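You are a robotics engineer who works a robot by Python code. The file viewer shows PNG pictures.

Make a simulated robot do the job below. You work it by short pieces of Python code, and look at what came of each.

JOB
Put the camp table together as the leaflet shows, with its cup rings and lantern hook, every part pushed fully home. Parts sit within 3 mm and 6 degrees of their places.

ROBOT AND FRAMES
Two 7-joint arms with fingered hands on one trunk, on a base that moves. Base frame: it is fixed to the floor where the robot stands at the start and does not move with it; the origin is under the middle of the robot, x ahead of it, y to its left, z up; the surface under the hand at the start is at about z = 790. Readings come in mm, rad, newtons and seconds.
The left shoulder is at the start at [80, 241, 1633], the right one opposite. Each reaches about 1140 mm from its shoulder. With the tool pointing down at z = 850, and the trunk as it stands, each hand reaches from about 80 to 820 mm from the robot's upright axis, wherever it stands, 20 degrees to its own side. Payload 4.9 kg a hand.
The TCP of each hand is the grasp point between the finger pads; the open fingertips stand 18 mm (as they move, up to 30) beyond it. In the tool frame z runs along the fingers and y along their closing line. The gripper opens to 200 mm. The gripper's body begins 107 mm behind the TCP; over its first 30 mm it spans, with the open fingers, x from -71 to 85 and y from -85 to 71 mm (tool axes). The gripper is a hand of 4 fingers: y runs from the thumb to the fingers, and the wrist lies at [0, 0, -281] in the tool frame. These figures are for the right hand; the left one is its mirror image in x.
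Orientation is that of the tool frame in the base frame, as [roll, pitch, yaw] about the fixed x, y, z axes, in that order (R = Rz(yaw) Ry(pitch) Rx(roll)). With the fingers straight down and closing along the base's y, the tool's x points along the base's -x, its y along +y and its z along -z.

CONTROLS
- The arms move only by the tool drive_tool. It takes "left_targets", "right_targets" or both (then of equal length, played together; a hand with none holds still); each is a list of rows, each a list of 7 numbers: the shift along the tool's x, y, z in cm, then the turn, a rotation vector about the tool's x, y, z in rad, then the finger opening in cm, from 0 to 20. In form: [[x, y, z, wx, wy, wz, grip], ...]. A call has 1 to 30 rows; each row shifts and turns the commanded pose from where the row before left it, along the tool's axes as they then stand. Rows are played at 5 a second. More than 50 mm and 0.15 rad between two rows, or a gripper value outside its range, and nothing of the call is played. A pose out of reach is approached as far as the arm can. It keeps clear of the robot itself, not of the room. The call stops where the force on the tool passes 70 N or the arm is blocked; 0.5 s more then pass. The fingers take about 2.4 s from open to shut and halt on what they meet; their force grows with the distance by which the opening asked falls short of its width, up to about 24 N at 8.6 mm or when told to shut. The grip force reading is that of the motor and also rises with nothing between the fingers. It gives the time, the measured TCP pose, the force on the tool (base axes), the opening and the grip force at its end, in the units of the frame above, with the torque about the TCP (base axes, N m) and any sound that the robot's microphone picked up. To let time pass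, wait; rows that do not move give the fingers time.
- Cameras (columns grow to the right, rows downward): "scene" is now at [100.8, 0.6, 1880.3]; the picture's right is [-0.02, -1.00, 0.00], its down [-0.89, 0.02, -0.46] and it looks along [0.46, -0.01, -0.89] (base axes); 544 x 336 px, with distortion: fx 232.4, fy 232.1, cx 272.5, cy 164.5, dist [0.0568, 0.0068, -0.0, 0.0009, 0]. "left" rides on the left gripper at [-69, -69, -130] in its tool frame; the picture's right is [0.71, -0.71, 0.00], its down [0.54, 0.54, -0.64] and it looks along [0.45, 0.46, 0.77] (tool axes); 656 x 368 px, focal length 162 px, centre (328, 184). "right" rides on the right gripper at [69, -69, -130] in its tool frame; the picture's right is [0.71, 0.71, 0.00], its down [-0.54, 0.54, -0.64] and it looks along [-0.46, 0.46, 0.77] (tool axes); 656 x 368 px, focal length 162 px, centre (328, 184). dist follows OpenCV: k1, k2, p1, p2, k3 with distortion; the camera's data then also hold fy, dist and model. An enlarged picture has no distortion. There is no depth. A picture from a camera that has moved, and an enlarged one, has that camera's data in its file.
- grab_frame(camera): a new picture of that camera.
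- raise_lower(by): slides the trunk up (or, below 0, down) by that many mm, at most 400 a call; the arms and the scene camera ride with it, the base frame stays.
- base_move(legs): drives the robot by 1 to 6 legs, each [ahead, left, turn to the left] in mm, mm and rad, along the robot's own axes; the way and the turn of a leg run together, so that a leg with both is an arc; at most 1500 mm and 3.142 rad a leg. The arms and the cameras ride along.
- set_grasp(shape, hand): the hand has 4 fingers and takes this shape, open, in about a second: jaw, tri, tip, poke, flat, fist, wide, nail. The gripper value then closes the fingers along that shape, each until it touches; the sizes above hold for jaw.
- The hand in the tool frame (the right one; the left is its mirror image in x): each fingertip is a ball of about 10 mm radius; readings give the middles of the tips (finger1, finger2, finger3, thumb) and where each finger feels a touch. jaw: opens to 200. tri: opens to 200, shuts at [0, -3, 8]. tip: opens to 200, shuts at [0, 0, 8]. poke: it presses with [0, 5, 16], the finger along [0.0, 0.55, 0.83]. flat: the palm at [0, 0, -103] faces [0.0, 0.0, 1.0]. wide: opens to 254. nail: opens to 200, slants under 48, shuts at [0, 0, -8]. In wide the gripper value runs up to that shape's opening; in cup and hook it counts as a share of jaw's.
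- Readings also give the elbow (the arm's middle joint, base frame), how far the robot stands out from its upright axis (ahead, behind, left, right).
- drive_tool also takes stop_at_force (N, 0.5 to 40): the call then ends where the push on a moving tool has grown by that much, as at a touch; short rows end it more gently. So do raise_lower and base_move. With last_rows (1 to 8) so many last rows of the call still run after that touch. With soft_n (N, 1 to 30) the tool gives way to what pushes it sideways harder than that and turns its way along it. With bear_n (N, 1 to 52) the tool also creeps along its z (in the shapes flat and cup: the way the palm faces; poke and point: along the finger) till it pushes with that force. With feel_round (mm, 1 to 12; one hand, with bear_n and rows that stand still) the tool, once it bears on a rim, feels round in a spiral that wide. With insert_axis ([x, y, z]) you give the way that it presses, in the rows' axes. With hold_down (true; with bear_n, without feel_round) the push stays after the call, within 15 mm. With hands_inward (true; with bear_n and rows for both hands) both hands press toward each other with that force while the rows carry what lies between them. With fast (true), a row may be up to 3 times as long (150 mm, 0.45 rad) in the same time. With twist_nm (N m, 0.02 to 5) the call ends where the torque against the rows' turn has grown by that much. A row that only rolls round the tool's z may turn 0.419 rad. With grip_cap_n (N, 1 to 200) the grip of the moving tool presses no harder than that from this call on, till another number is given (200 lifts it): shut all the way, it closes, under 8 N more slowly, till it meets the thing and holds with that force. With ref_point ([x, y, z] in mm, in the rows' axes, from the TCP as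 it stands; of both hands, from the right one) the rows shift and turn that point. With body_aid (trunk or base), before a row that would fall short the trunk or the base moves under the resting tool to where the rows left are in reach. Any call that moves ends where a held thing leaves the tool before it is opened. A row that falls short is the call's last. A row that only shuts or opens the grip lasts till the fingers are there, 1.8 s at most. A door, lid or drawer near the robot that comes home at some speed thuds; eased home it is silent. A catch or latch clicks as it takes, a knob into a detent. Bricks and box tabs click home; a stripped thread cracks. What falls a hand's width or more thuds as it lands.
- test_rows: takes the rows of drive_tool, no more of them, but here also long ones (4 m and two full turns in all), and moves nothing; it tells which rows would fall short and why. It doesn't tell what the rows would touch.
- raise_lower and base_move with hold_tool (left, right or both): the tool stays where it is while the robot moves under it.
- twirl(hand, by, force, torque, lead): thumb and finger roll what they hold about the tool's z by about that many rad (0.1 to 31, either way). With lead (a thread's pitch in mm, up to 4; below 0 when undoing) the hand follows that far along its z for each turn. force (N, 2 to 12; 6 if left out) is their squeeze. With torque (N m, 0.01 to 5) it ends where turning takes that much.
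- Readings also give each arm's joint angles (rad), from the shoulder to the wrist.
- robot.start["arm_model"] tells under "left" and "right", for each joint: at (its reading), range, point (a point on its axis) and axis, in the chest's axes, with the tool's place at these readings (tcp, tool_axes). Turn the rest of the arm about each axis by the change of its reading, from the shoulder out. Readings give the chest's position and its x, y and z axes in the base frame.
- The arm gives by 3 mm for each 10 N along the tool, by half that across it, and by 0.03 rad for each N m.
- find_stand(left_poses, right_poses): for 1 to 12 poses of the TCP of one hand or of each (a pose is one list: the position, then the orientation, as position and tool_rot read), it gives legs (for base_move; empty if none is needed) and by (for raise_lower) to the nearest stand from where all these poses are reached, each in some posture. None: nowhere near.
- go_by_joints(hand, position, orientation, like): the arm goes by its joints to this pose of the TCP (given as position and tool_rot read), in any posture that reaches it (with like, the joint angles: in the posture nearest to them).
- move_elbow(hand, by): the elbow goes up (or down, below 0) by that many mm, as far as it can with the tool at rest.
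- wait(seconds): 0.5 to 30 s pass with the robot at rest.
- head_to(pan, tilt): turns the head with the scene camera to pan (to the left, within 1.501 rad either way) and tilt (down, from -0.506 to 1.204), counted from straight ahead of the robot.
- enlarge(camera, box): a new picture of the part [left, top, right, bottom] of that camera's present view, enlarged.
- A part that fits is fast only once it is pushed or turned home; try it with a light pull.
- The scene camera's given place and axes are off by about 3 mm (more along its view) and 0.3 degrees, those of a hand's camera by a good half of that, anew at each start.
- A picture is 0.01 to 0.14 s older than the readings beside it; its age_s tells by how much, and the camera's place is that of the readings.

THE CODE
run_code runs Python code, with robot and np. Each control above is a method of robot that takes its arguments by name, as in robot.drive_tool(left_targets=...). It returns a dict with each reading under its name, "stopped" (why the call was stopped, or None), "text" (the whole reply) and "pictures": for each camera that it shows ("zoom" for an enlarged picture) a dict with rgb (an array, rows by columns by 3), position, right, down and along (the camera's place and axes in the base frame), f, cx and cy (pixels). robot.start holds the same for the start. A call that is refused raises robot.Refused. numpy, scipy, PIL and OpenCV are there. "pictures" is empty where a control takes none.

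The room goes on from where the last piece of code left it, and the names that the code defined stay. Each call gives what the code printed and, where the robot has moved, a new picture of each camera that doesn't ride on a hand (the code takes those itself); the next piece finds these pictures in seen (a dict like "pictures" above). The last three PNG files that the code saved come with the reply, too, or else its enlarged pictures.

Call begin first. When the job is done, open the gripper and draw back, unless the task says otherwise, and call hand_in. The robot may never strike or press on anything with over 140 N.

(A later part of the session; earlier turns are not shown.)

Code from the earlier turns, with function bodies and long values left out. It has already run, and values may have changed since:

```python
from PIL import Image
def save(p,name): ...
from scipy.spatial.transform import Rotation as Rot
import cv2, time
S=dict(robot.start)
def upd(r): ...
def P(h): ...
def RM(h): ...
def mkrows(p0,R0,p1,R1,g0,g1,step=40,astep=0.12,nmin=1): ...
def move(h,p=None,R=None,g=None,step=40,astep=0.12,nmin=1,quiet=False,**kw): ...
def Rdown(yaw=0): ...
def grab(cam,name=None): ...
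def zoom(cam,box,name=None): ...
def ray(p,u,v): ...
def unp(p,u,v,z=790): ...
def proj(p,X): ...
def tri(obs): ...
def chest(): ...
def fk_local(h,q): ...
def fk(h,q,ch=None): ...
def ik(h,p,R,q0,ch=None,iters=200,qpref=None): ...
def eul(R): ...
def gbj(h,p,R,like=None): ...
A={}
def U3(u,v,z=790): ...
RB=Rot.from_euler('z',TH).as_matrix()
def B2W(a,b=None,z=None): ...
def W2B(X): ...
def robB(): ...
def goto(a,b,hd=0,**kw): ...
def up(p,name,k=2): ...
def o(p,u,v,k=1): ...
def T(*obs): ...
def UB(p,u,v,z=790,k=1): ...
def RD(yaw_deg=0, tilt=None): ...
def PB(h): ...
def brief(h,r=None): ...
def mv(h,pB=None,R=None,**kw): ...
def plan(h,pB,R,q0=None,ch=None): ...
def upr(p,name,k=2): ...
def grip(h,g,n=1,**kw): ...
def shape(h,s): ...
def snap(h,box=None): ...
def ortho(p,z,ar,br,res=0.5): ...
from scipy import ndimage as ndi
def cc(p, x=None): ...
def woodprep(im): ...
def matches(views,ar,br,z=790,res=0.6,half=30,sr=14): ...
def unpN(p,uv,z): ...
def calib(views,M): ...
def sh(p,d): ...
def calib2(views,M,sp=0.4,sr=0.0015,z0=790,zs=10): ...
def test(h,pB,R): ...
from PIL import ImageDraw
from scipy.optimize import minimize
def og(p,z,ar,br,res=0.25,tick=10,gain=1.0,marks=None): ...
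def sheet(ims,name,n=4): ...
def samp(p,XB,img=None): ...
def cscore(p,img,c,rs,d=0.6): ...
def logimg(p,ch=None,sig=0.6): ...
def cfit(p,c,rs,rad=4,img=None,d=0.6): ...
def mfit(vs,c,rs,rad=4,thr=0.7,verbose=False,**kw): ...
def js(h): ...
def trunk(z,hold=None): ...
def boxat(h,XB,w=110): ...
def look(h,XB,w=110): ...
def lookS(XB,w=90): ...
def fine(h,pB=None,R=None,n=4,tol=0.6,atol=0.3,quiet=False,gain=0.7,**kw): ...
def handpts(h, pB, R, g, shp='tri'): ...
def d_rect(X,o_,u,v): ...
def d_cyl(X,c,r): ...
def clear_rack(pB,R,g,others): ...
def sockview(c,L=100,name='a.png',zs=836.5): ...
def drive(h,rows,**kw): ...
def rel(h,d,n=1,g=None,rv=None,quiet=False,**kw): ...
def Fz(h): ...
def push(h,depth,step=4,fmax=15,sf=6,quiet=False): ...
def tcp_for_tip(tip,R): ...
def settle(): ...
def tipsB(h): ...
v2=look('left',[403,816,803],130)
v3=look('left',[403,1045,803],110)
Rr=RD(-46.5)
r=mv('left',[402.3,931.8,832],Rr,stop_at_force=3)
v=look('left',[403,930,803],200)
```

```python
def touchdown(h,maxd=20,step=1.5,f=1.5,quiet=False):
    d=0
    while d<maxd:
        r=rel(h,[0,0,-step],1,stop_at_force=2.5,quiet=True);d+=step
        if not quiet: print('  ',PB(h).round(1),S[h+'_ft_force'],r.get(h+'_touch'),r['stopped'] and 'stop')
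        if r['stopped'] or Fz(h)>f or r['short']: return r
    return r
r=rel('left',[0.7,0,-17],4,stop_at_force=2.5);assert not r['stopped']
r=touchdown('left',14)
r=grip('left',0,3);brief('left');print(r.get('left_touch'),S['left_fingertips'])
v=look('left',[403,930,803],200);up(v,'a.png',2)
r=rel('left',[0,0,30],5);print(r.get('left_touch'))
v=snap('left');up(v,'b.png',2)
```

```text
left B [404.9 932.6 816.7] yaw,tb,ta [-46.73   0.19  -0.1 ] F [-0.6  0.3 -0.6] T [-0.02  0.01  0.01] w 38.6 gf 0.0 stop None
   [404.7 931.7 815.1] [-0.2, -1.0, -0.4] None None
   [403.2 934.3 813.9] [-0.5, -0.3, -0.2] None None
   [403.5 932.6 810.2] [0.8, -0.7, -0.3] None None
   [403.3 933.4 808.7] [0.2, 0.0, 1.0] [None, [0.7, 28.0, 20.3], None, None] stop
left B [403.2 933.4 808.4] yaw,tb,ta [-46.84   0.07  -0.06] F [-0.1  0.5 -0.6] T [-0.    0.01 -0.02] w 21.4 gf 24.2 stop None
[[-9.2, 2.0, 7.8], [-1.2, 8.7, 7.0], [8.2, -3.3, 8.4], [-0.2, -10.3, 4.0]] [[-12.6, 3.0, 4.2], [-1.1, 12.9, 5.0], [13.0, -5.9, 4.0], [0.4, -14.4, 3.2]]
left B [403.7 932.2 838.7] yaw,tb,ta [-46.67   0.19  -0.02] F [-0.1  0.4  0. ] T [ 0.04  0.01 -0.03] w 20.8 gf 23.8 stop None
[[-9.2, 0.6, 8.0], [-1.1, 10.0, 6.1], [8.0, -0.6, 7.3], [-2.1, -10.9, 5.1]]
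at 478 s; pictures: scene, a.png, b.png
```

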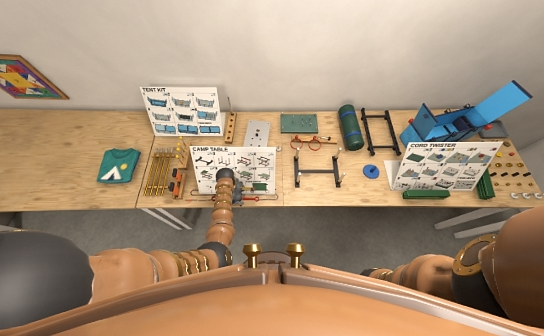

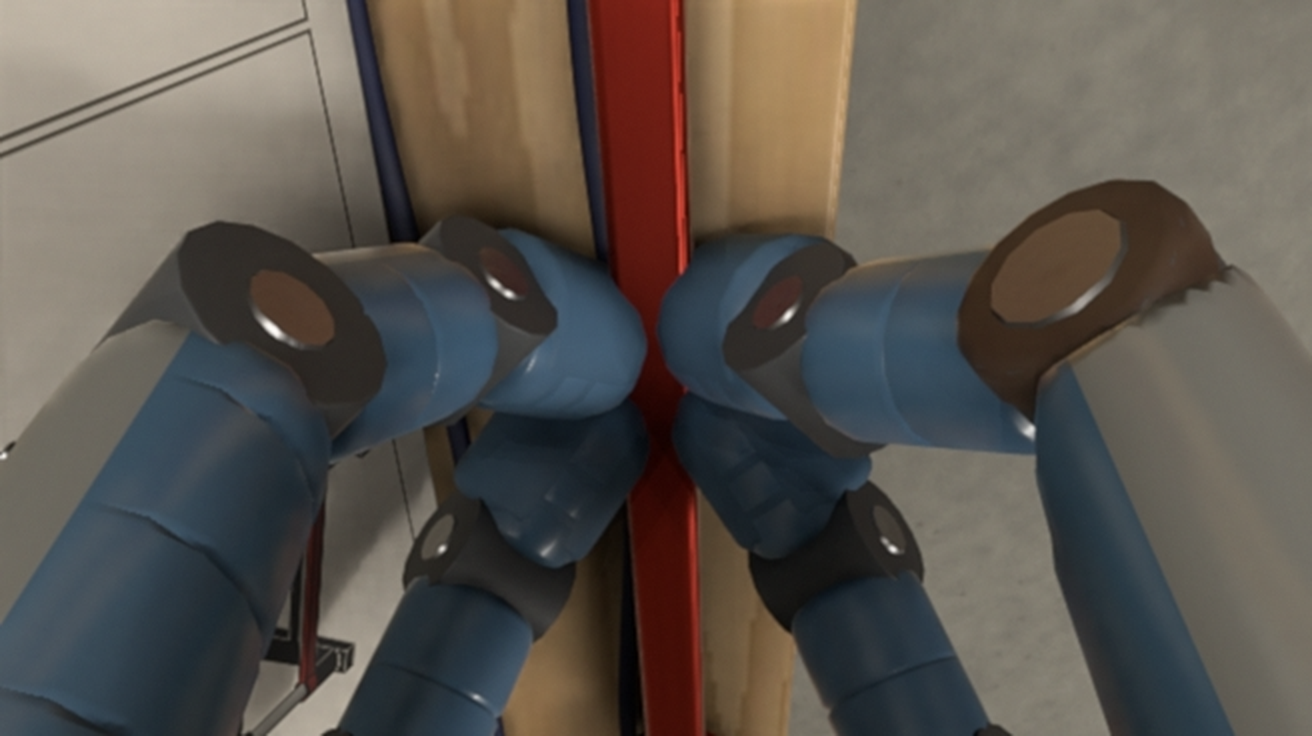

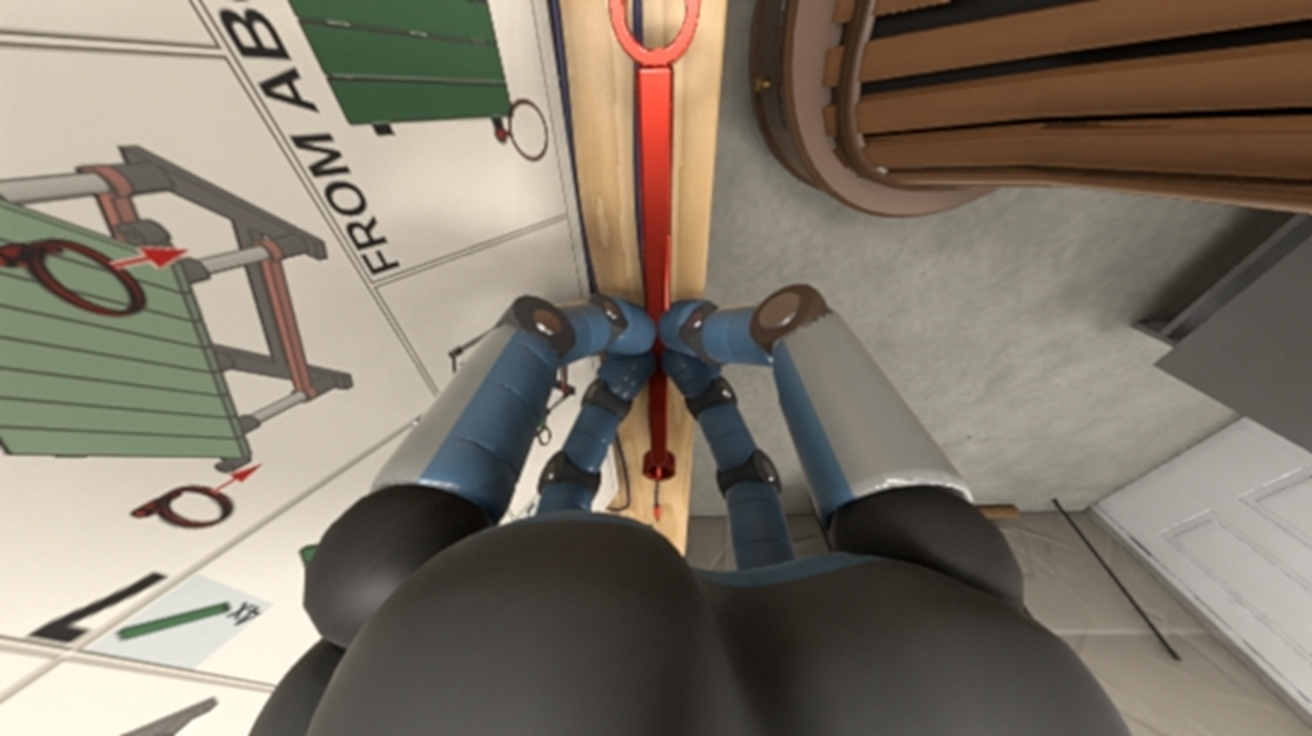

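```python
r=rel('left',[0,0,170],10)
r=goto(-100,250)
settle();brief('left');js('left');print(S.get('left_touch'))
r=mv('left',[560,470,1010],RD(-45),step=20);js('left')
r=goto(-30,245);settle();brief('left')
v=snap('left');up(v,'a.png',2)
```

```text
left B [ 403.8  932.7 1011.3] yaw,tb,ta [-46.79   0.11  -0.1 ] F [ 0.4 -0.8  0.4] T [0.03 0.03 0.  ] w 20.3 gf 24.1 stop None
base [-105.594  247.541   -0.015] None
left B [ 394.9  435.4 1010.4] yaw,tb,ta [-47.25   0.11  -0.02] F [ 0.5 -0.5  0.2] T [0.02 0.03 0.02] w 21.0 gf 23.6 stop None
left [-1.618, 0.438, 1.993, 1.667, -0.398, -1.485, 0.389] elbow [   6.  309. 1365.]
[[-10.0, -0.5, 8.4], [1.1, 9.1, 8.5], [8.9, -1.5, 9.7], [-2.4, -11.3, 4.9]]
left B [ 559.2  470.1 1009.4] yaw,tb,ta [-45.18   0.1    0.06] F [ 0.1 -0.2 -1.2] T [-0.04 -0.02 -0.04] w 21.0 gf 24.0 stop None
left [-0.778, 0.564, 1.347, 1.211, -0.559, -1.384, 0.387] elbow [ 181.  339. 1402.]
base [-27.946 245.771  -0.022] None
left B [ 635.2  468.  1010.5] yaw,tb,ta [-45.18   0.1    0.06] F [ 0.2 -0.  -0.8] T [-0.03  0.    0.  ] w 21.0 gf 24.4 stop None
at 490 s; pictures: scene, a.png
```

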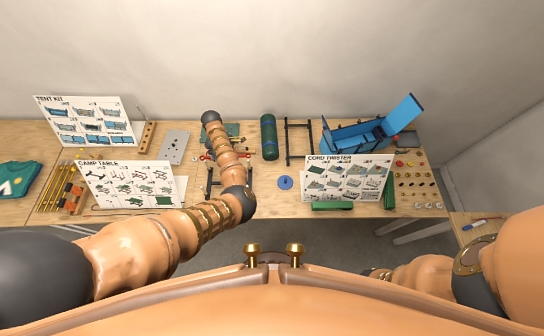

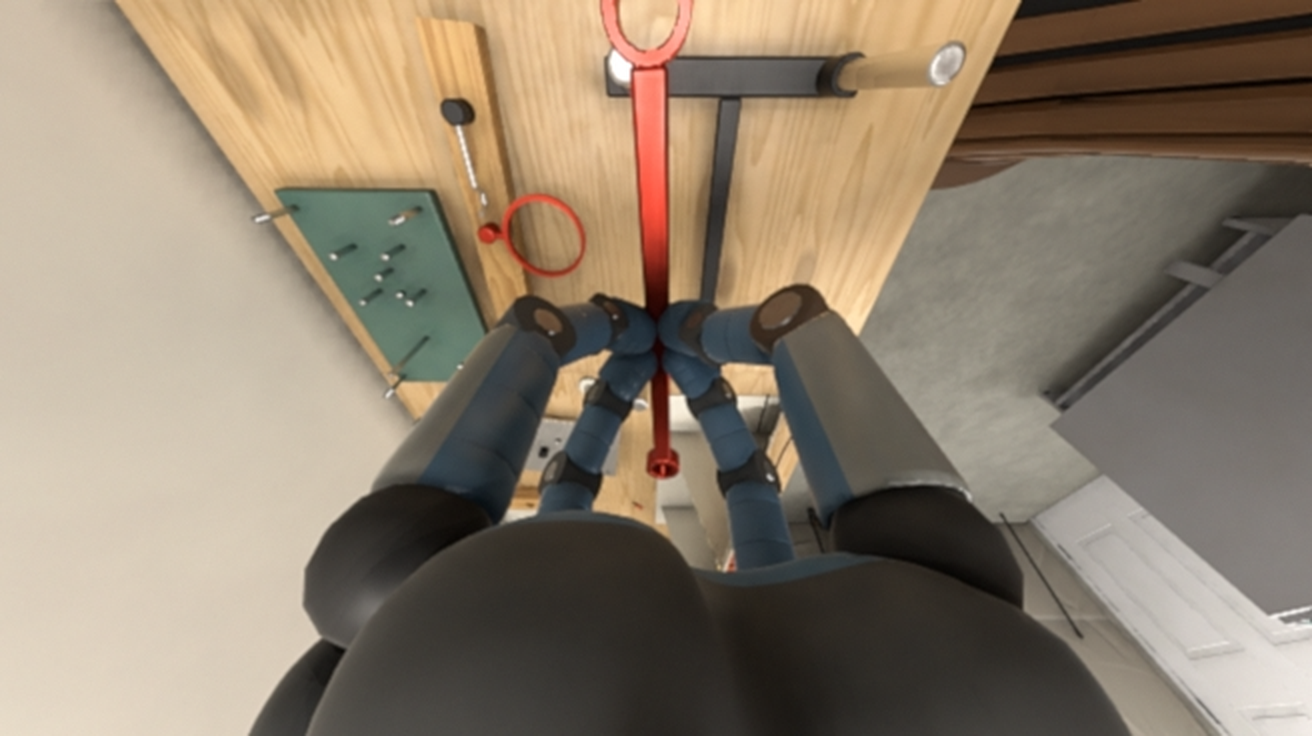

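```python
r=grip('left',0,2,grip_cap_n=9);brief('left');print(r.get('left_touch'))
def circ(c,r_,a0=0,a1=360,n=48):
    t=np.radians(np.linspace(a0,a1,n,endpoint=(a1-a0)<360));u=np.stack([np.cos(t),np.sin(t),0*t],1)
    return np.array(c,float)+r_*u,np.stack([-np.sin(t),np.cos(t),0*t],1)
def line(p0,p1,n=20):
    p0=np.array(p0,float);p1=np.array(p1,float);d=(p1-p0)/np.linalg.norm(p1-p0)
    return p0+np.outer(np.linspace(0,1,n),p1-p0),np.tile(d,(n,1))
def cat(*cs): return np.vstack([c[0] for c in cs]),np.vstack([c[1] for c in cs])
def poseR(x): return Rot.from_euler('xyz',np.radians(x[3:6])).as_matrix()
def escore(v,img,X,Tn,dpx):
    uv=proj(v,B2W(X));uv2=proj(v,B2W(X+Tn*0.5));t=uv2-uv;t/=np.linalg.norm(t,axis=1)[:,None]+1e-9;nr=np.c_[-t[:,1],t[:,0]]
    H_,W_=img.shape[:2];ok=(uv[:,0]>dpx+1)&(uv[:,0]<W_-dpx-2)&(uv[:,1]>dpx+1)&(uv[:,1]<H_-dpx-2)
    g=0
    for ch in range(img.shape[2]):
        a_=ndi.map_coordinates(img[...,ch],(uv+nr*dpx)[:,::-1].T,order=1,mode='nearest');b_=ndi.map_coordinates(img[...,ch],(uv-nr*dpx)[:,::-1].T,order=1,mode='nearest')
        g=g+(a_-b_)**2
    return np.sum(np.tanh(np.sqrt(g)/0.6)*ok)
def modelfit(pairs,x0,free=(0,1,2,4,5),scales=(10,5,2.5,1.2),steps=(1.5,1.5,1.5,1,0.7,0.7),prior=None):
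    x=np.array(x0,float);free=list(free)
    for sg in scales:
        imgs=[np.log(cv2.GaussianBlur(v['rgb'].astype(np.float32),(0,0),sg)+12) for v,m in pairs]
        def f(y):
            z=x.copy();z[free]=y;R=poseR(z)
            s=-sum(escore(v,im,m[0]@R.T+z[:3],m[1]@R.T,sg) for (v,m),im in zip(pairs,imgs))
            if prior is not None: s+=np.sum(((z-x0)/np.array(prior))**2)
            return s
        sim=np.vstack([x[free],x[free]+np.diag(np.array(steps)[free]*min(1,sg/5))])
        s=minimize(f,x[free],method='Nelder-Mead',options=dict(initial_simplex=sim,xatol=0.02,fatol=0.01,maxfev=900));x[free]=s.x
    return x,-s.fun/sum(len(m[0]) for v,m in pairs)
def overlay(v,m,x,k=1,col=(0,255,0)):
    im=Image.fromarray(v['rgb']);im=im.resize((im.width*k,im.height*k),Image.LANCZOS);d=ImageDraw.Draw(im)
    ms=m if isinstance(m,list) else [m];xs=x if isinstance(m,list) else [x]
    for m_,x_,c_ in zip(ms,xs,[col,(0,255,255),(255,255,0)]):
        for u,w in np.atleast_2d(proj(v,B2W(m_[0]@poseR(x_).T+x_[:3]))):
            u=(u+.5)*k-.5;w=(w+.5)*k-.5;d.ellipse([u-1,w-1,u+1,w+1],fill=c_)
    return np.array(im)
# rail model: long axis y, origin at top face middle
RAILN=cat(circ([0,-115,0],12.25),circ([0,-115,0],8.7),line([5.7,-100,-1.5],[5.7,-75,-1.5],8),line([-5.7,-100,-1.5],[-5.7,-75,-1.5],8))
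RAILF=cat(circ([0,115,0],12.25),circ([0,115,0],8.7))
def railfit(h,x0=None,sgn=1):
    p=PB(h)
    if x0 is None: x0=np.r_[p[0],p[1],p[2]-6,0,0,0]
    R=poseR(x0)
    vn=look(h,x0[:3]+R@[0,-110,0],110);vf=look(h,x0[:3]+R@[0,115,0],110)
    x,s=modelfit([(vn,RAILN),(vf,RAILF)],x0,free=(0,1,2,3,5))
    print('rail',x.round(2),round(s,2),'rel tcp',(x[:3]-p).round(1),'ends',(x[:3]+poseR(x)@[0,-115,0]).round(1),(x[:3]+poseR(x)@[0,115,0]).round(1))
    return x,vn,vf
settle();p=PB('left')
xr,vn,vf=railfit('left',np.r_[p[0],p[1]-1,p[2]-6,0,0,1.5])
sheet([overlay(vn,RAILN,xr),overlay(vf,RAILF,xr)],'a.png',2)
```

```text
left B [ 635.7  467.6 1011.3] yaw,tb,ta [-45.18   0.1    0.06] F [-0.3  0.3 -0.2] T [ 0.03 -0.03 -0.01] w 20.6 gf 9.7 stop None
[[-9.7, -0.1, 6.8], [0.6, 10.2, 4.4], [8.4, -0.8, 5.0], [-2.3, -11.8, 5.5]]
rail [ 637.03  467.34 1006.08   -0.8     0.      2.12] 0.56 rel tcp [ 1.9 -0.4 -5.3] ends [ 641.3  352.4 1007.7] [ 632.8  582.3 1004.5]
at 491 s; pictures: scene, a.png
```

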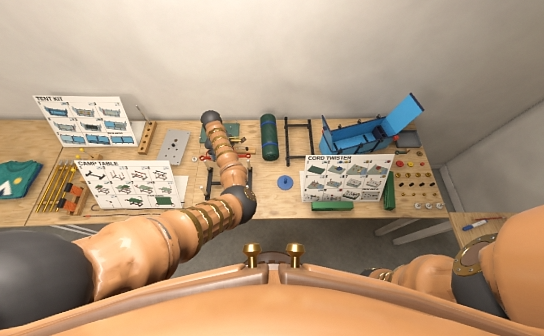

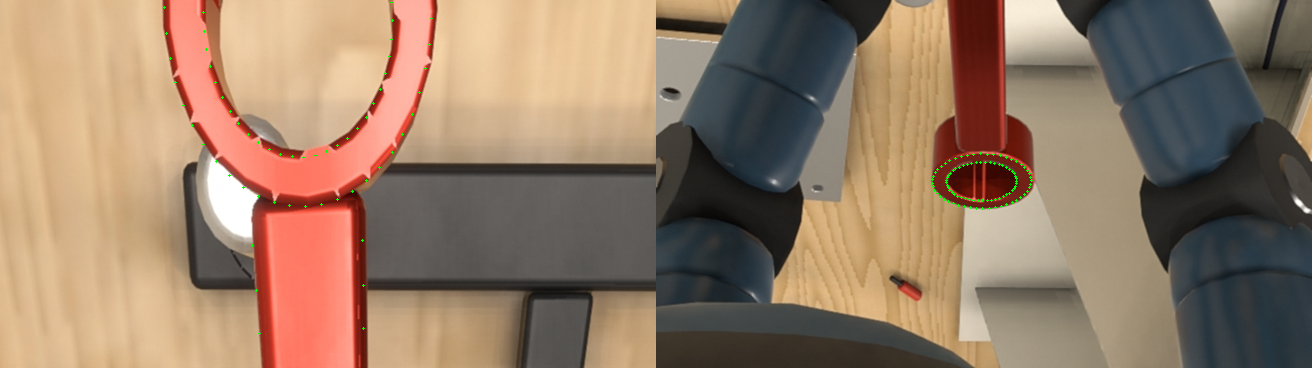

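```python
RAILN=cat(RAILN,circ([0,-115,-12],8.7))
RAILF=cat(RAILF,circ([0,115,-12],12.25,200,340,20))
def railfit(h,x0):
    p=PB(h);R=poseR(x0)
    vn=look(h,x0[:3]+R@[0,-110,0],110);vf=look(h,x0[:3]+R@[0,115,0],110)
    x,s=modelfit([(vn,RAILN),(vf,RAILF)],x0,free=(0,1,2,3,4,5),scales=(5,2.5,1.2))
    print('rail',x.round(2),round(s,2),'rel tcp',(x[:3]-p).round(1),'ends',(x[:3]+poseR(x)@[0,-115,0]).round(1),(x[:3]+poseR(x)@[0,115,0]).round(1))
    return x,vn,vf
def attach(h,x):
    Rt=RB.T@RM(h);return Rt.T@(x[:3]-PB(h)),Rt.T@poseR(x)
def predict(h,att):
    Rt=RB.T@RM(h);return np.r_[PB(h)+Rt@att[0],np.degrees(Rot.from_matrix(Rt@att[1]).as_euler('xyz'))]
def tool_for(att,x):
    Rt=poseR(np.array(x,float))@att[1].T;return np.array(x[:3])-Rt@att[0],RB@Rt
xr[4]=2
ATT=attach('left',xr)
pt,Rt=tool_for(ATT,[622,478,955,0,2,-0.4])
r=mv('left',pt,Rt,step=15);settle();js('left')
xr,vn,vf=railfit('left',predict('left',ATT));ATT=attach('left',xr)
LEGN=cat(circ([0,-115,0],6.6),circ([0,-115,-1.3],8));LEGF=cat(circ([0,115,0],6.6),circ([0,115,-1.3],8),line([8,115,-3],[8,115,-25],8),line([-8,115,-3],[-8,115,-25],8))
ln=look('left',[650,362,929],110);lf=look('left',[652,589,929],110)
xl_,s=modelfit([(ln,LEGN),(lf,LEGF)],[651,474,929,0,0,-0.4],free=(0,1,2,5));print(xl_.round(2),s)
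sheet([overlay(vn,RAILN,xr),overlay(vf,RAILF,xr),overlay(ln,LEGN,xl_),overlay(lf,LEGF,xl_)],'a.png',2)
```

```text
left B [620.4 477.8 959.6] yaw,tb,ta [-47.76   0.19   0.6 ] F [ 0.   0.5 -1. ] T [0.04 0.03 0.  ] w 20.0 gf 9.0 stop None
left [-0.728, 0.522, 1.325, 1.093, -0.541, -1.271, 0.368] elbow [ 254.  355. 1398.]
rail [620.91 477.68 956.1   -0.77   2.88  -0.78] 0.51 rel tcp [ 0.1  0.  -3.3] ends [619.4 362.7 957.6] [622.4 592.7 954.6]
[651.27 473.7  936.     0.     0.    -0.44] 0.2779146157778226
at 493 s; pictures: scene, a.png
```

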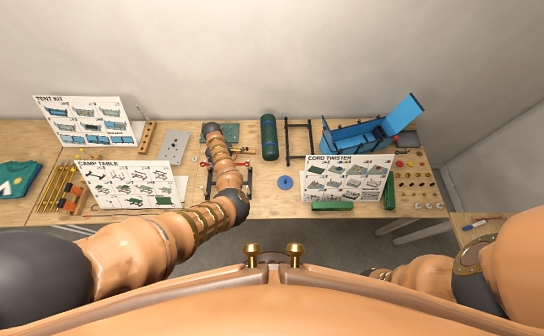

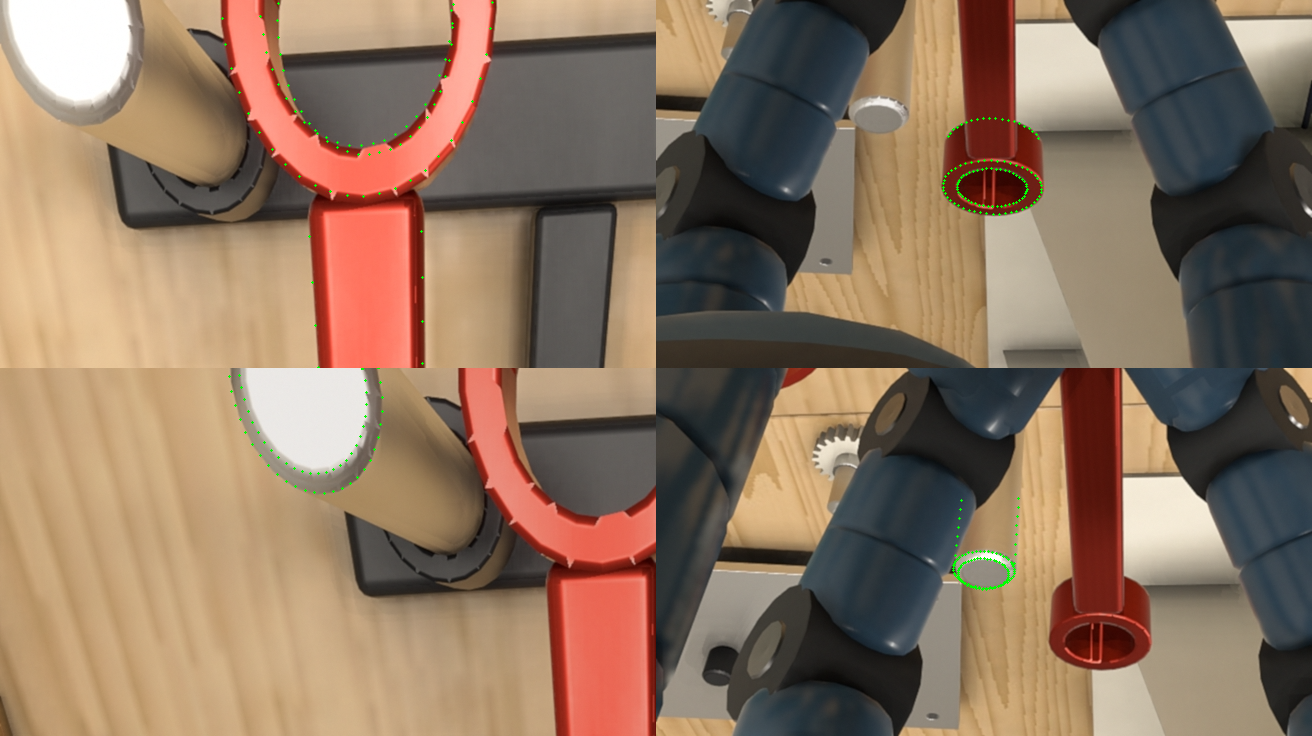

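```python
pt,Rt=tool_for(ATT,[651.3,473.7,953,0,0,-0.44])
r=mv('left',pt+[0,0,4],Rt,step=10);r=rel('left',[0,0,-4],2,stop_at_force=2);settle()
xr,vn,vf=railfit('left',predict('left',ATT));ATT=attach('left',xr)
xl2,s=modelfit([(vn,LEGN),(vf,LEGF)],xl_,free=(0,1,5),scales=(2.5,1.2));print(xl2.round(2),s)
sheet([overlay(vn,[RAILN,LEGN],[xr,xl2]),overlay(vf,[RAILF,LEGF],[xr,xl2]),vn['rgb'],vf['rgb']],'a.png',2)
```

```text
left B [651.4 474.5 959.6] yaw,tb,ta [-47.14  -2.56   1.67] F [ 0.1 -0.1 -1.1] T [-0.   -0.02  0.01] w 20.2 gf 9.2 stop None
left B [652.6 473.5 956. ] yaw,tb,ta [-47.19  -2.77   1.7 ] F [-0.  -0.3 -0.4] T [ 0.02  0.01 -0.01] w 20.3 gf 9.4 stop None
rail [652.23 474.33 953.47  -0.32  -0.43  -0.55] 0.51 rel tcp [-0.3  0.7 -2.5] ends [651.1 359.3 954.1] [653.3 589.3 952.8]
[652.13 474.19 936.     0.     0.    -0.77] 0.292633606837346
at 496 s; pictures: scene, a.png
```

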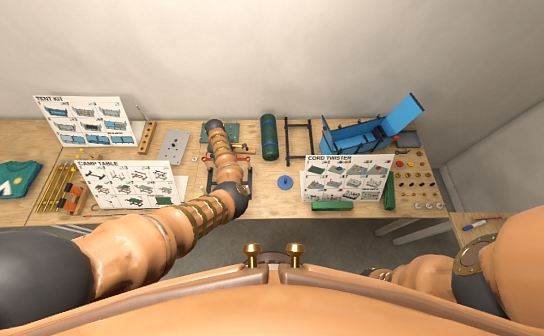

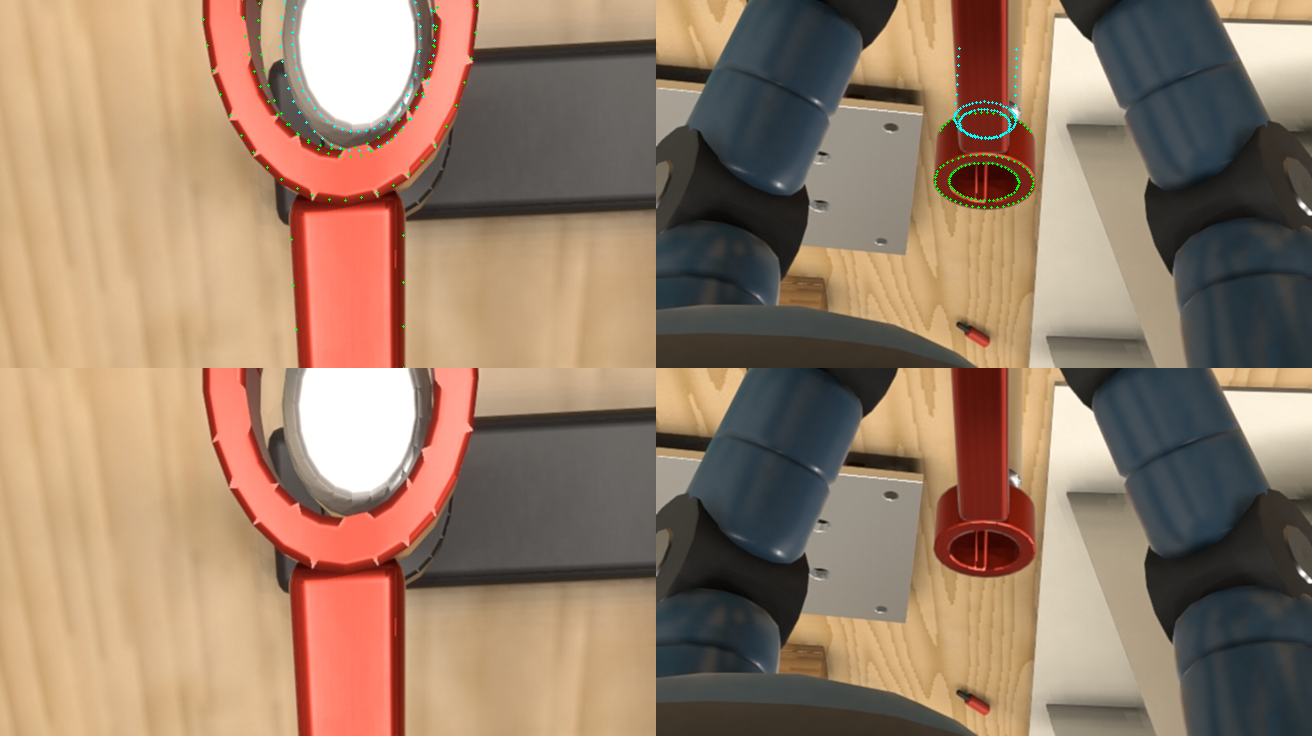

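```python
print(UB(vn,358,37,936),UB(vf,335,121,936))
r=rel('left',[-1.0,-0.4,-2],1)
push('left',18,3,2.5,2.5)
vn=look('left',predict('left',ATT)[:3]+[0,-110,0],110);vf=look('left',predict('left',ATT)[:3]+[0,115,0],110)
sheet([vn['rgb'],vf['rgb']],'a.png',2)
```

```text
[650.4 358.9 936. ] [652.  587.7 936. ]
left B [649.9 475.2 954.6] yaw,tb,ta [-47.19  -2.77   1.7 ] F [-0.3  0.5 -1.2] T [-0.02 -0.01 -0.01] w 19.2 gf 9.3 stop None
  z [650.6 474.5 951.7] F [-0.1  0.3 -0.1] T [-0.    0.01  0.01] 
  z [651.  473.8 947.4] F [ 1.  -0.   0.2] T [ 0.02 -0.01  0.01] 
  z [650.6 472.4 945.1] F [ 0.1 -0.1 -0.7] T [ 0.01 -0.01  0.03] 
  z [651.3 473.  941.8] F [ 0.3 -0.1  0.1] T [-0.01  0.01 -0.04] 
  z [650.6 473.7 939. ] F [ 1.3  0.7 -0.1] T [-0.04  0.01  0.02] 
  z [650.4 473.  937.2] F [-0.3  0.7 -1.1] T [0.02 0.02 0.03]
at 502 s; pictures: scene, a.png
```

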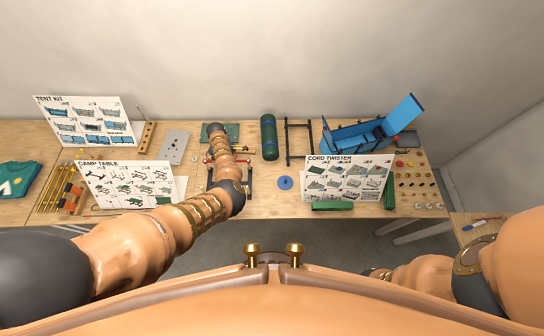

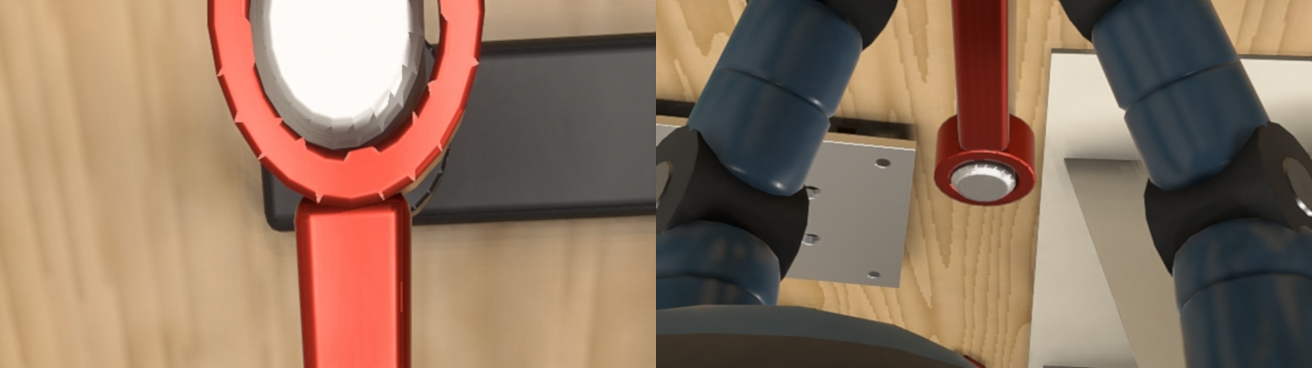

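```python
for i in range(3):
    r=upd(robot.raise_lower(by=-25,stop_at_force=3));brief('left');print(r.get('heard'))
    if r['stopped']: break
grip('left',0,2,grip_cap_n=200)
hd=push('left',24,3,8,6);print(hd,S.get('left_touch'))
v=snap('left');up(v,'a.png',2)
```

```text
left B [649.4 473.6 911.8] yaw,tb,ta [-47.19  -2.77   1.7 ] F [ 1.5  0.8 -0.4] T [0.03 0.01 0.01] w 20.4 gf 9.2 stop None
None
left B [650.6 473.9 886.6] yaw,tb,ta [-47.19  -2.77   1.7 ] F [-0.4  0.5 -0.2] T [ 0.03  0.02 -0.02] w 21.0 gf 8.7 stop None
None
left B [649.8 474.7 860.9] yaw,tb,ta [-47.19  -2.77   1.7 ] F [ 0.2 -0.6 -0.4] T [ 0.01 -0.02 -0.01] w 20.2 gf 9.3 stop None
None
  z [650.  472.1 858.6] F [ 0.7  0.5 -0.8] T [-0.01 -0.01  0.06] 
  z [650.9 474.4 856.1] F [ 0.4  0.7 -0.3] T [-0.04  0.02  0.04] 
  z [650.3 474.4 851.7] F [ 0.5 -0.5 -0.2] T [ 0.05 -0.03  0.08] 
  z [649.6 472.4 853.5] F [ 0.  -0.5  4.4] T [ 0.06 -0.06  0.05] 
  z [650.  474.4 851.9] F [-0.2  0.1  1.9] T [ 0.02 -0.03  0.03] stopped in row 2 (left hand): the force on the tool changed by as much as was asked; the commanded pose now lies on the row's line, as far along as the tool got
  z [650.2 474.7 851.9] F [ 0.4 -0.7  2.7] T [ 0.06  0.02 -0.01] stopped in row 2 (left hand): the force on the tool changed by as much as was asked; the commanded pose now lies on the row's line, as far along as the tool got
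  z [650.3 474.9 852. ] F [ 1.1 -0.4 -0.1] T [ 0.05 -0.02 -0.02] stopped in row 2 (left hand): the force on the tool changed by as much as was asked; the commanded pose now lies on the row's line, as far along as the tool got
  z [650.9 475.3 851.9] F [0.6 0.3 0.1] T [ 0.03 -0.04  0.  ] stopped in row 2 (left hand): the force on the tool changed by as much as was asked; the commanded pose now lies on the row's line, as far along as the tool got
[] [[-9.9, -0.9, 9.3], [2.2, 9.5, 10.1], [9.7, -0.1, 11.4], [-2.8, -10.8, 5.7]]
at 518 s; pictures: scene, a.png
```

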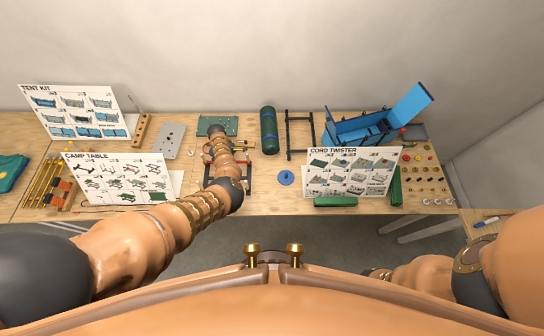

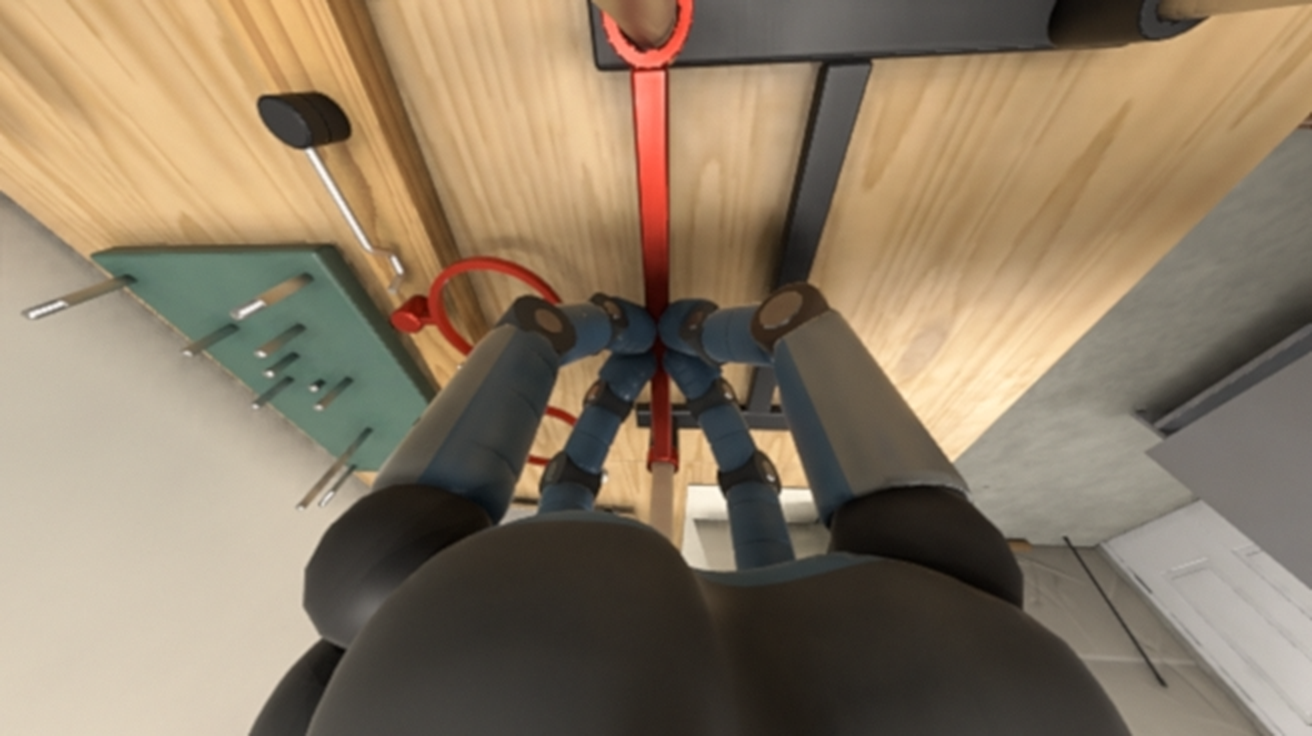

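```python
hd=push('left',14,2,18,25);print(hd,S.get('left_touch'))
vn=look('left',[651,590,842],110);vf=look('left',[651,362,842],110)
sheet([vn['rgb'],vf['rgb']],'a.png',2)
```

```text
z [650.6 475.3 851.7] F [-2.1 -0.8  4.8] T [ 0.02 -0.06  0.01] 
  z [650.7 475.  851.6] F [-3.5  0.7 10.7] T [ 0.04 -0.07 -0.04] 
  z [651.  475.  851.5] F [-3.8  1.6 16. ] T [ 0.04 -0.07 -0.01] 
  z [649.5 474.7 849.9] F [-2.3  1.9 15.8] T [-0.02  0.01 -0.11] 
  z [649.7 474.7 849.5] F [-5.2  1.  20.1] T [-0.08  0.01 -0.13] 
[] [[-9.0, 2.5, 4.3], [-2.1, 9.2, 4.6], [7.8, -3.1, 4.6], [-1.2, -11.9, 3.6]]
at 522 s; pictures: scene, a.png
```

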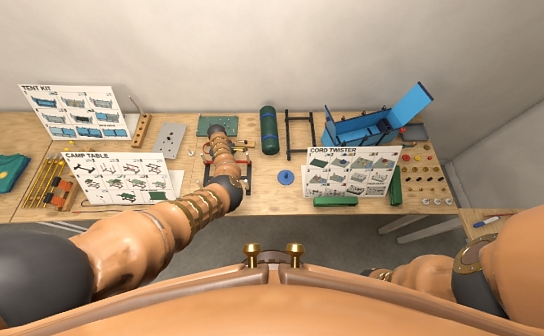

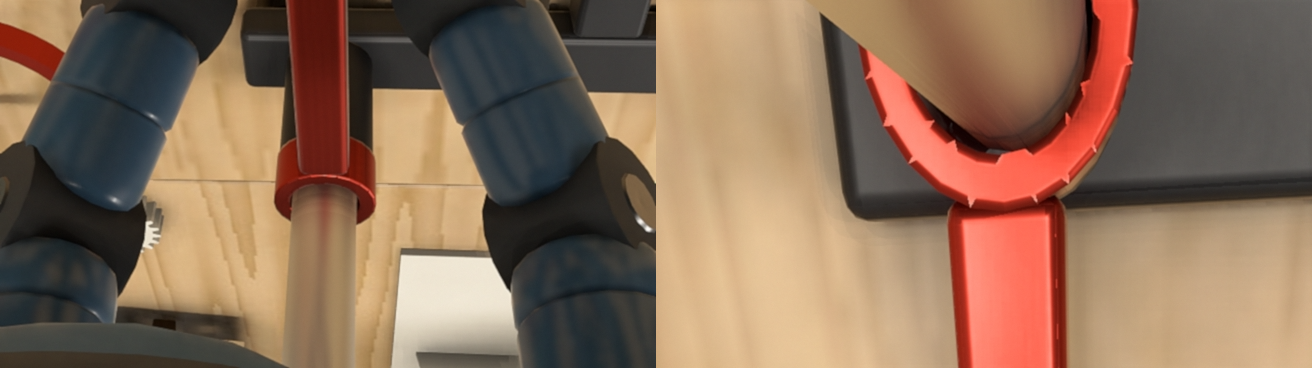

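```python
r=rel('left',[0,0,6],2)
for i in range(4):
    r=rel('left',[0,0,1.5],2,stop_at_force=3);print(r.get('left_mean force'))
    if r['stopped']:break
vn=look('left',[651,590,842],110);vf=look('left',[651,362,842],110)
sheet([vn['rgb'],vf['rgb']],'a.png',2)
```

```text
left B [649.6 474.7 849.8] yaw,tb,ta [-47.7   -2.81   1.47] F [0.1 1.  4.4] T [-0.09  0.   -0.11] w 21.5 gf 24.1 stop None
left B [649.7 474.5 849.8] yaw,tb,ta [-47.64  -2.86   1.59] F [-0.1  0.4  4. ] T [-0.06  0.03 -0.11] w 21.5 gf 23.7 stop None
None
left B [649.4 474.4 850.1] yaw,tb,ta [-47.65  -2.78   1.6 ] F [-0.3 -0.2 -0.7] T [-0.05 -0.   -0.09] w 21.2 gf 24.3 stop None
None
left B [650.  473.1 852.6] yaw,tb,ta [-47.31  -2.65   1.66] F [ 0.3  1.7 -1. ] T [ 0.01  0.02 -0.09] w 21.2 gf 24.2 stop None
None
left B [649.9 471.8 853.3] yaw,tb,ta [-47.3   -2.77   1.61] F [-0.7 -0.4 -0.9] T [ 0.04  0.   -0.12] w 21.2 gf 24.0 stop None
None
at 526 s; pictures: scene, a.png
```

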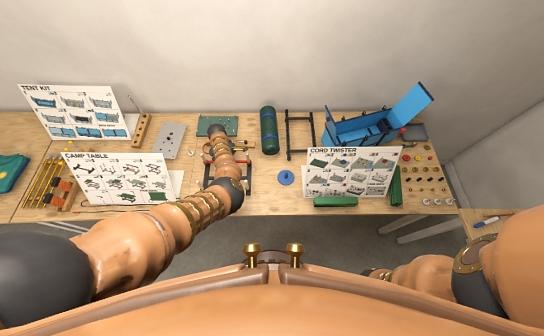

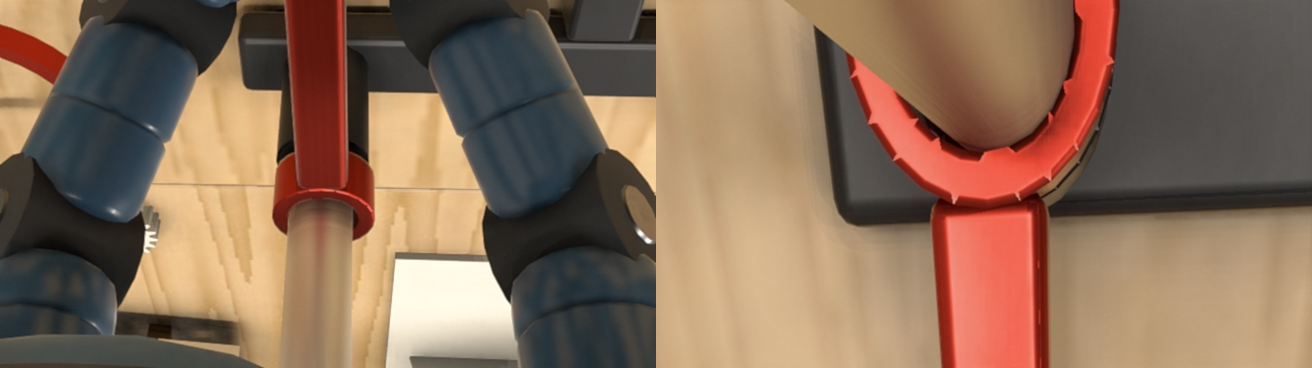

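```python
push('left',6,1.5,2,4)
grip('left',4,2);r=rel('left',[0,0,30],2)
grip('left',0.5,2);print(S['left_fingertips'])
r=mv('left',[651,474,878],RD(-45.4),stop_at_force=3);settle()
r=touchdown('left',16,2)
hd=push('left',22,3,42,30);print(hd,S.get('left_touch'))
r=rel('left',[0,0,30],3)
vn=look('left',[651,590,842],110);vf=look('left',[651,362,842],110)
sheet([vn['rgb'],vf['rgb']],'a.png',2)
```

```text
z [649.2 473.3 852.8] F [ 0.   1.  -0.2] T [ 0.    0.02 -0.11] 
  z [650.7 473.4 851.4] F [-0.8 -0.4  0.4] T [-0.08 -0.01 -0.1 ] 
  z [650.6 473.3 851.1] F [-1.2  0.4  3.1] T [-0.05 -0.05 -0.1 ] 
left B [649.5 471.3 880.3] yaw,tb,ta [-46.96  -2.72   1.67] F [-0.2  0.7 -0.2] T [ 0.   -0.01  0.  ] w 40.4 gf 0.0 stop None
[[-11.3, -0.5, 7.6], [0.1, 11.1, 7.3], [11.7, -0.8, 7.1], [-0.2, -12.0, 7.9]]
left B [653.9 474.8 876.8] yaw,tb,ta [-45.81   0.03  -0.27] F [ 0.7 -0.4  1.9] T [-0.03  0.   -0.02] w 5.6 gf 0.0 stop None
   [652.1 474.2 874.5] [-0.9, 1.2, 0.2] None None
   [652.7 475.1 874.6] [0.3, -0.2, -0.2] None None
   [650.6 474.9 871.8] [0.3, 0.0, 0.2] None None
   [649.3 474.2 869.7] [-0.2, 0.0, 0.3] None None
   [650.1 474.6 867.6] [-0.1, 0.3, 0.3] None None
   [650.6 474.5 865.9] [0.6, 0.7, 0.8] None stop
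  z [650.7 474.3 865.7] F [-0.8  0.3  6. ] T [0.01 0.06 0.02] 
  z [650.9 474.3 865.4] F [-2.3  1.1 13.9] T [0.05 0.04 0.04] 
  z [652.7 475.1 865.5] F [-3.   2.  20.3] T [ 0.12  0.02 -0.06] 
  z [652.7 475.3 865.4] F [-5.9  2.  28.8] T [ 0.15  0.15 -0.02] 
  z [652.7 475.1 865.3] F [-6.3  3.2 34.3] T [ 0.11  0.09 -0.07] 
  z [652.6 475.  865.3] F [-6.7  2.7 41.7] T [ 0.17  0.05 -0.11] 
  z [652.7 475.1 865.2] F [-10.    2.   49.4] T [ 0.22  0.15 -0.08] 
[] [[-9.6, -3.2, 17.4], [2.8, 10.0, 17.2], [8.5, 1.6, 16.8], [-4.5, -12.0, 16.1]]
left B [651.7 474.  876.3] yaw,tb,ta [-45.76   0.07  -0.06] F [ 0.2 -0.4 -0.2] T [0.01 0.01 0.  ] w 5.1 gf 0.1 stop None
at 545 s; pictures: scene, a.png
```

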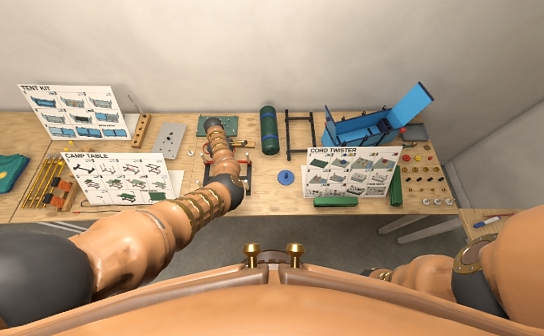

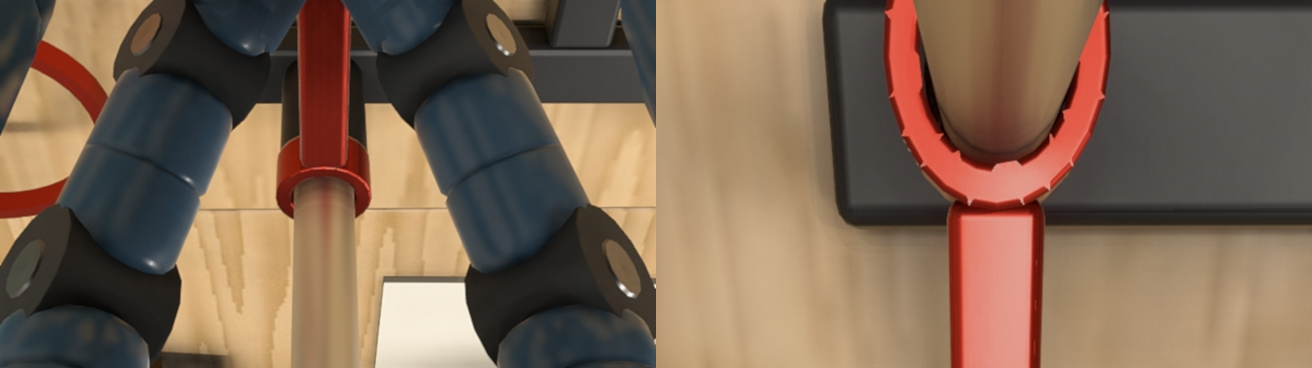

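```python
r=rel('left',[0,0,130],4)
trunk(1800)
def park(h):
    ra,rb,_=robB();zc=S['chest position'][2];sg=1 if h=='left' else -1
    yw=-45 if h=='left' else -90
    r=mv(h,[ra+480,rb+sg*450,zc-620],RD(-90 if h=='left' else -60),quiet=True)
    r=mv(h,[ra+330,rb+sg*620,zc-620],RD(-70 if h=='left' else -70),quiet=True)
    r=mv(h,[ra+120,rb+sg*680,zc-640],RD(yw));js(h)
r=mv('left',[600,520,1180],RD(-70));js('left')
grip('left',3)
park('left')
r=goto(-20,-150)
r=upd(robot.head_to(pan=-0.3,tilt=1.0))
A['r2']=lookS([950,-540,800],130);up(A['r2'],'a.png',2)
print(S['stands out'])
```

```text
left B [ 652.7  474.  1004.8] yaw,tb,ta [-45.58  -0.23  -0.1 ] F [ 0.3 -1.1 -0.7] T [ 0.04  0.   -0.01] w 5.1 gf 0.0 stop None
chest [45.2, 239.3, 1798.2] None
left B [ 600.2  518.  1180.4] yaw,tb,ta [-70.16  -0.09   0.03] F [-0.2 -0.2  0. ] T [ 0.01 -0.04  0.  ] w 5.1 gf 0.0 stop None
left [-0.84, 0.456, 1.248, 1.672, -0.44, -1.799, -0.115] elbow [ 221.  353. 1405.]
left B [  94.8  928.3 1160.6] yaw,tb,ta [-45.36   0.27   0.14] F [0.5 0.9 0.2] T [-0.03 -0.01  0.01] w 29.8 gf 0.1 stop None
left [-0.136, -0.211, 1.463, 1.894, 0.213, -1.862, -0.464] elbow [ -23.  539. 1360.]
base [ -26.111 -151.701   -0.031] None
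[300.0, 300.0, 758.0, 761.0]
at 563 s; pictures: scene, a.png
```

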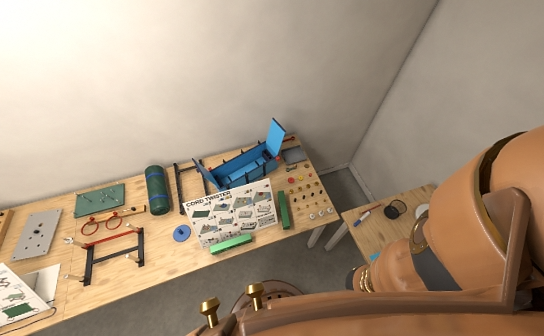

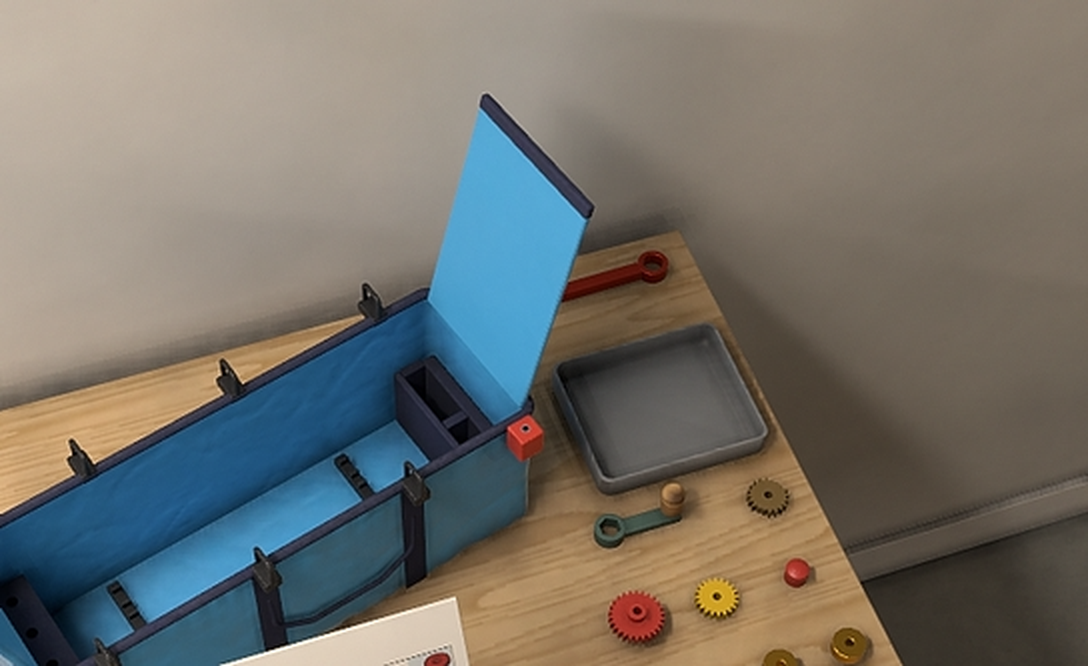

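```python
r2=A['r2'];s3=A['s3']
for n,p1,p2 in(('flap top back',(388,45),(485,97)),('flap top front',(420,133),(591,213)),('hinge back',(279,124),(429,292)),('hinge front',(296,205),(526,402)),('red cube',(296,213),(525,429)),('ring',(392,162),(654,262)),('tray BR',(411,210),(716,325)),('tray FL',(304,265),(603,485))):
    print(n,T(o(s3,*p1),o(r2,*p2,2)))
print('bench corner',UB(r2,679,231,790,2),'ring',UB(r2,654,262,802,2),'bar',UB(r2,566,288,801,2))
sc_=seen['scene']
for uv in((341,213),(431,182),(372,270)): print('side table',UB(sc_,*uv,790))
print('floor corner',UB(sc_,352,165,0),UB(sc_,375,200,0),UB(sc_,320,172,0))
print('cord leaflet',T(o(A['top'],884,494,3),o(sc_,183,204)),T(o(A['top'],1151,563,3),o(sc_,270,178)),UB(sc_,278,222),UB(sc_,203,249))
```

```text
flap top back (array([ 945.5, -485.1, 1090.8]), [1.62, 1.62])
flap top front (array([ 818.3, -512.7, 1102.1]), [0.94, 0.94])
hinge back (array([ 933.3, -437.1,  909.7]), [4.03, 4.03])
hinge front (array([ 839.5, -481.4,  869.6]), [5.6, 5.6])
red cube (array([ 800. , -465. ,  904.7]), [0.93, 0.93])
ring (array([1012.7, -661.3,  766. ]), [2.08, 2.08])
tray BR (array([ 929.4, -682.3,  774.1]), [0.71, 0.71])
tray FL (array([ 802. , -533.5,  781.4]), [6.79, 6.79])
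bench corner [1021.9 -685.5  790. ] ring [ 988.8 -648.5  802. ] bar [ 987.8 -570.4  801. ]
side table [ 399.2 -703.7  790. ]
side table [  404.8 -1301.8   790. ]
side table [  91.7 -704.4  790. ]
floor corner [ 1034.3 -1389.3     0. ] [  617.6 -1393.9     0. ] [ 1065.1 -1040.3     0. ]
cord leaflet (array([ 618.8,   72.5, 1032.8]), [1.25, 1.25]) (array([ 638.4, -362.4,  994.6]), [2.39, 2.39]) [ 465.3 -349.1  790. ] [460.2  66.6 790. ]
at 563 s; pictures: none, as the robot has not moved
```

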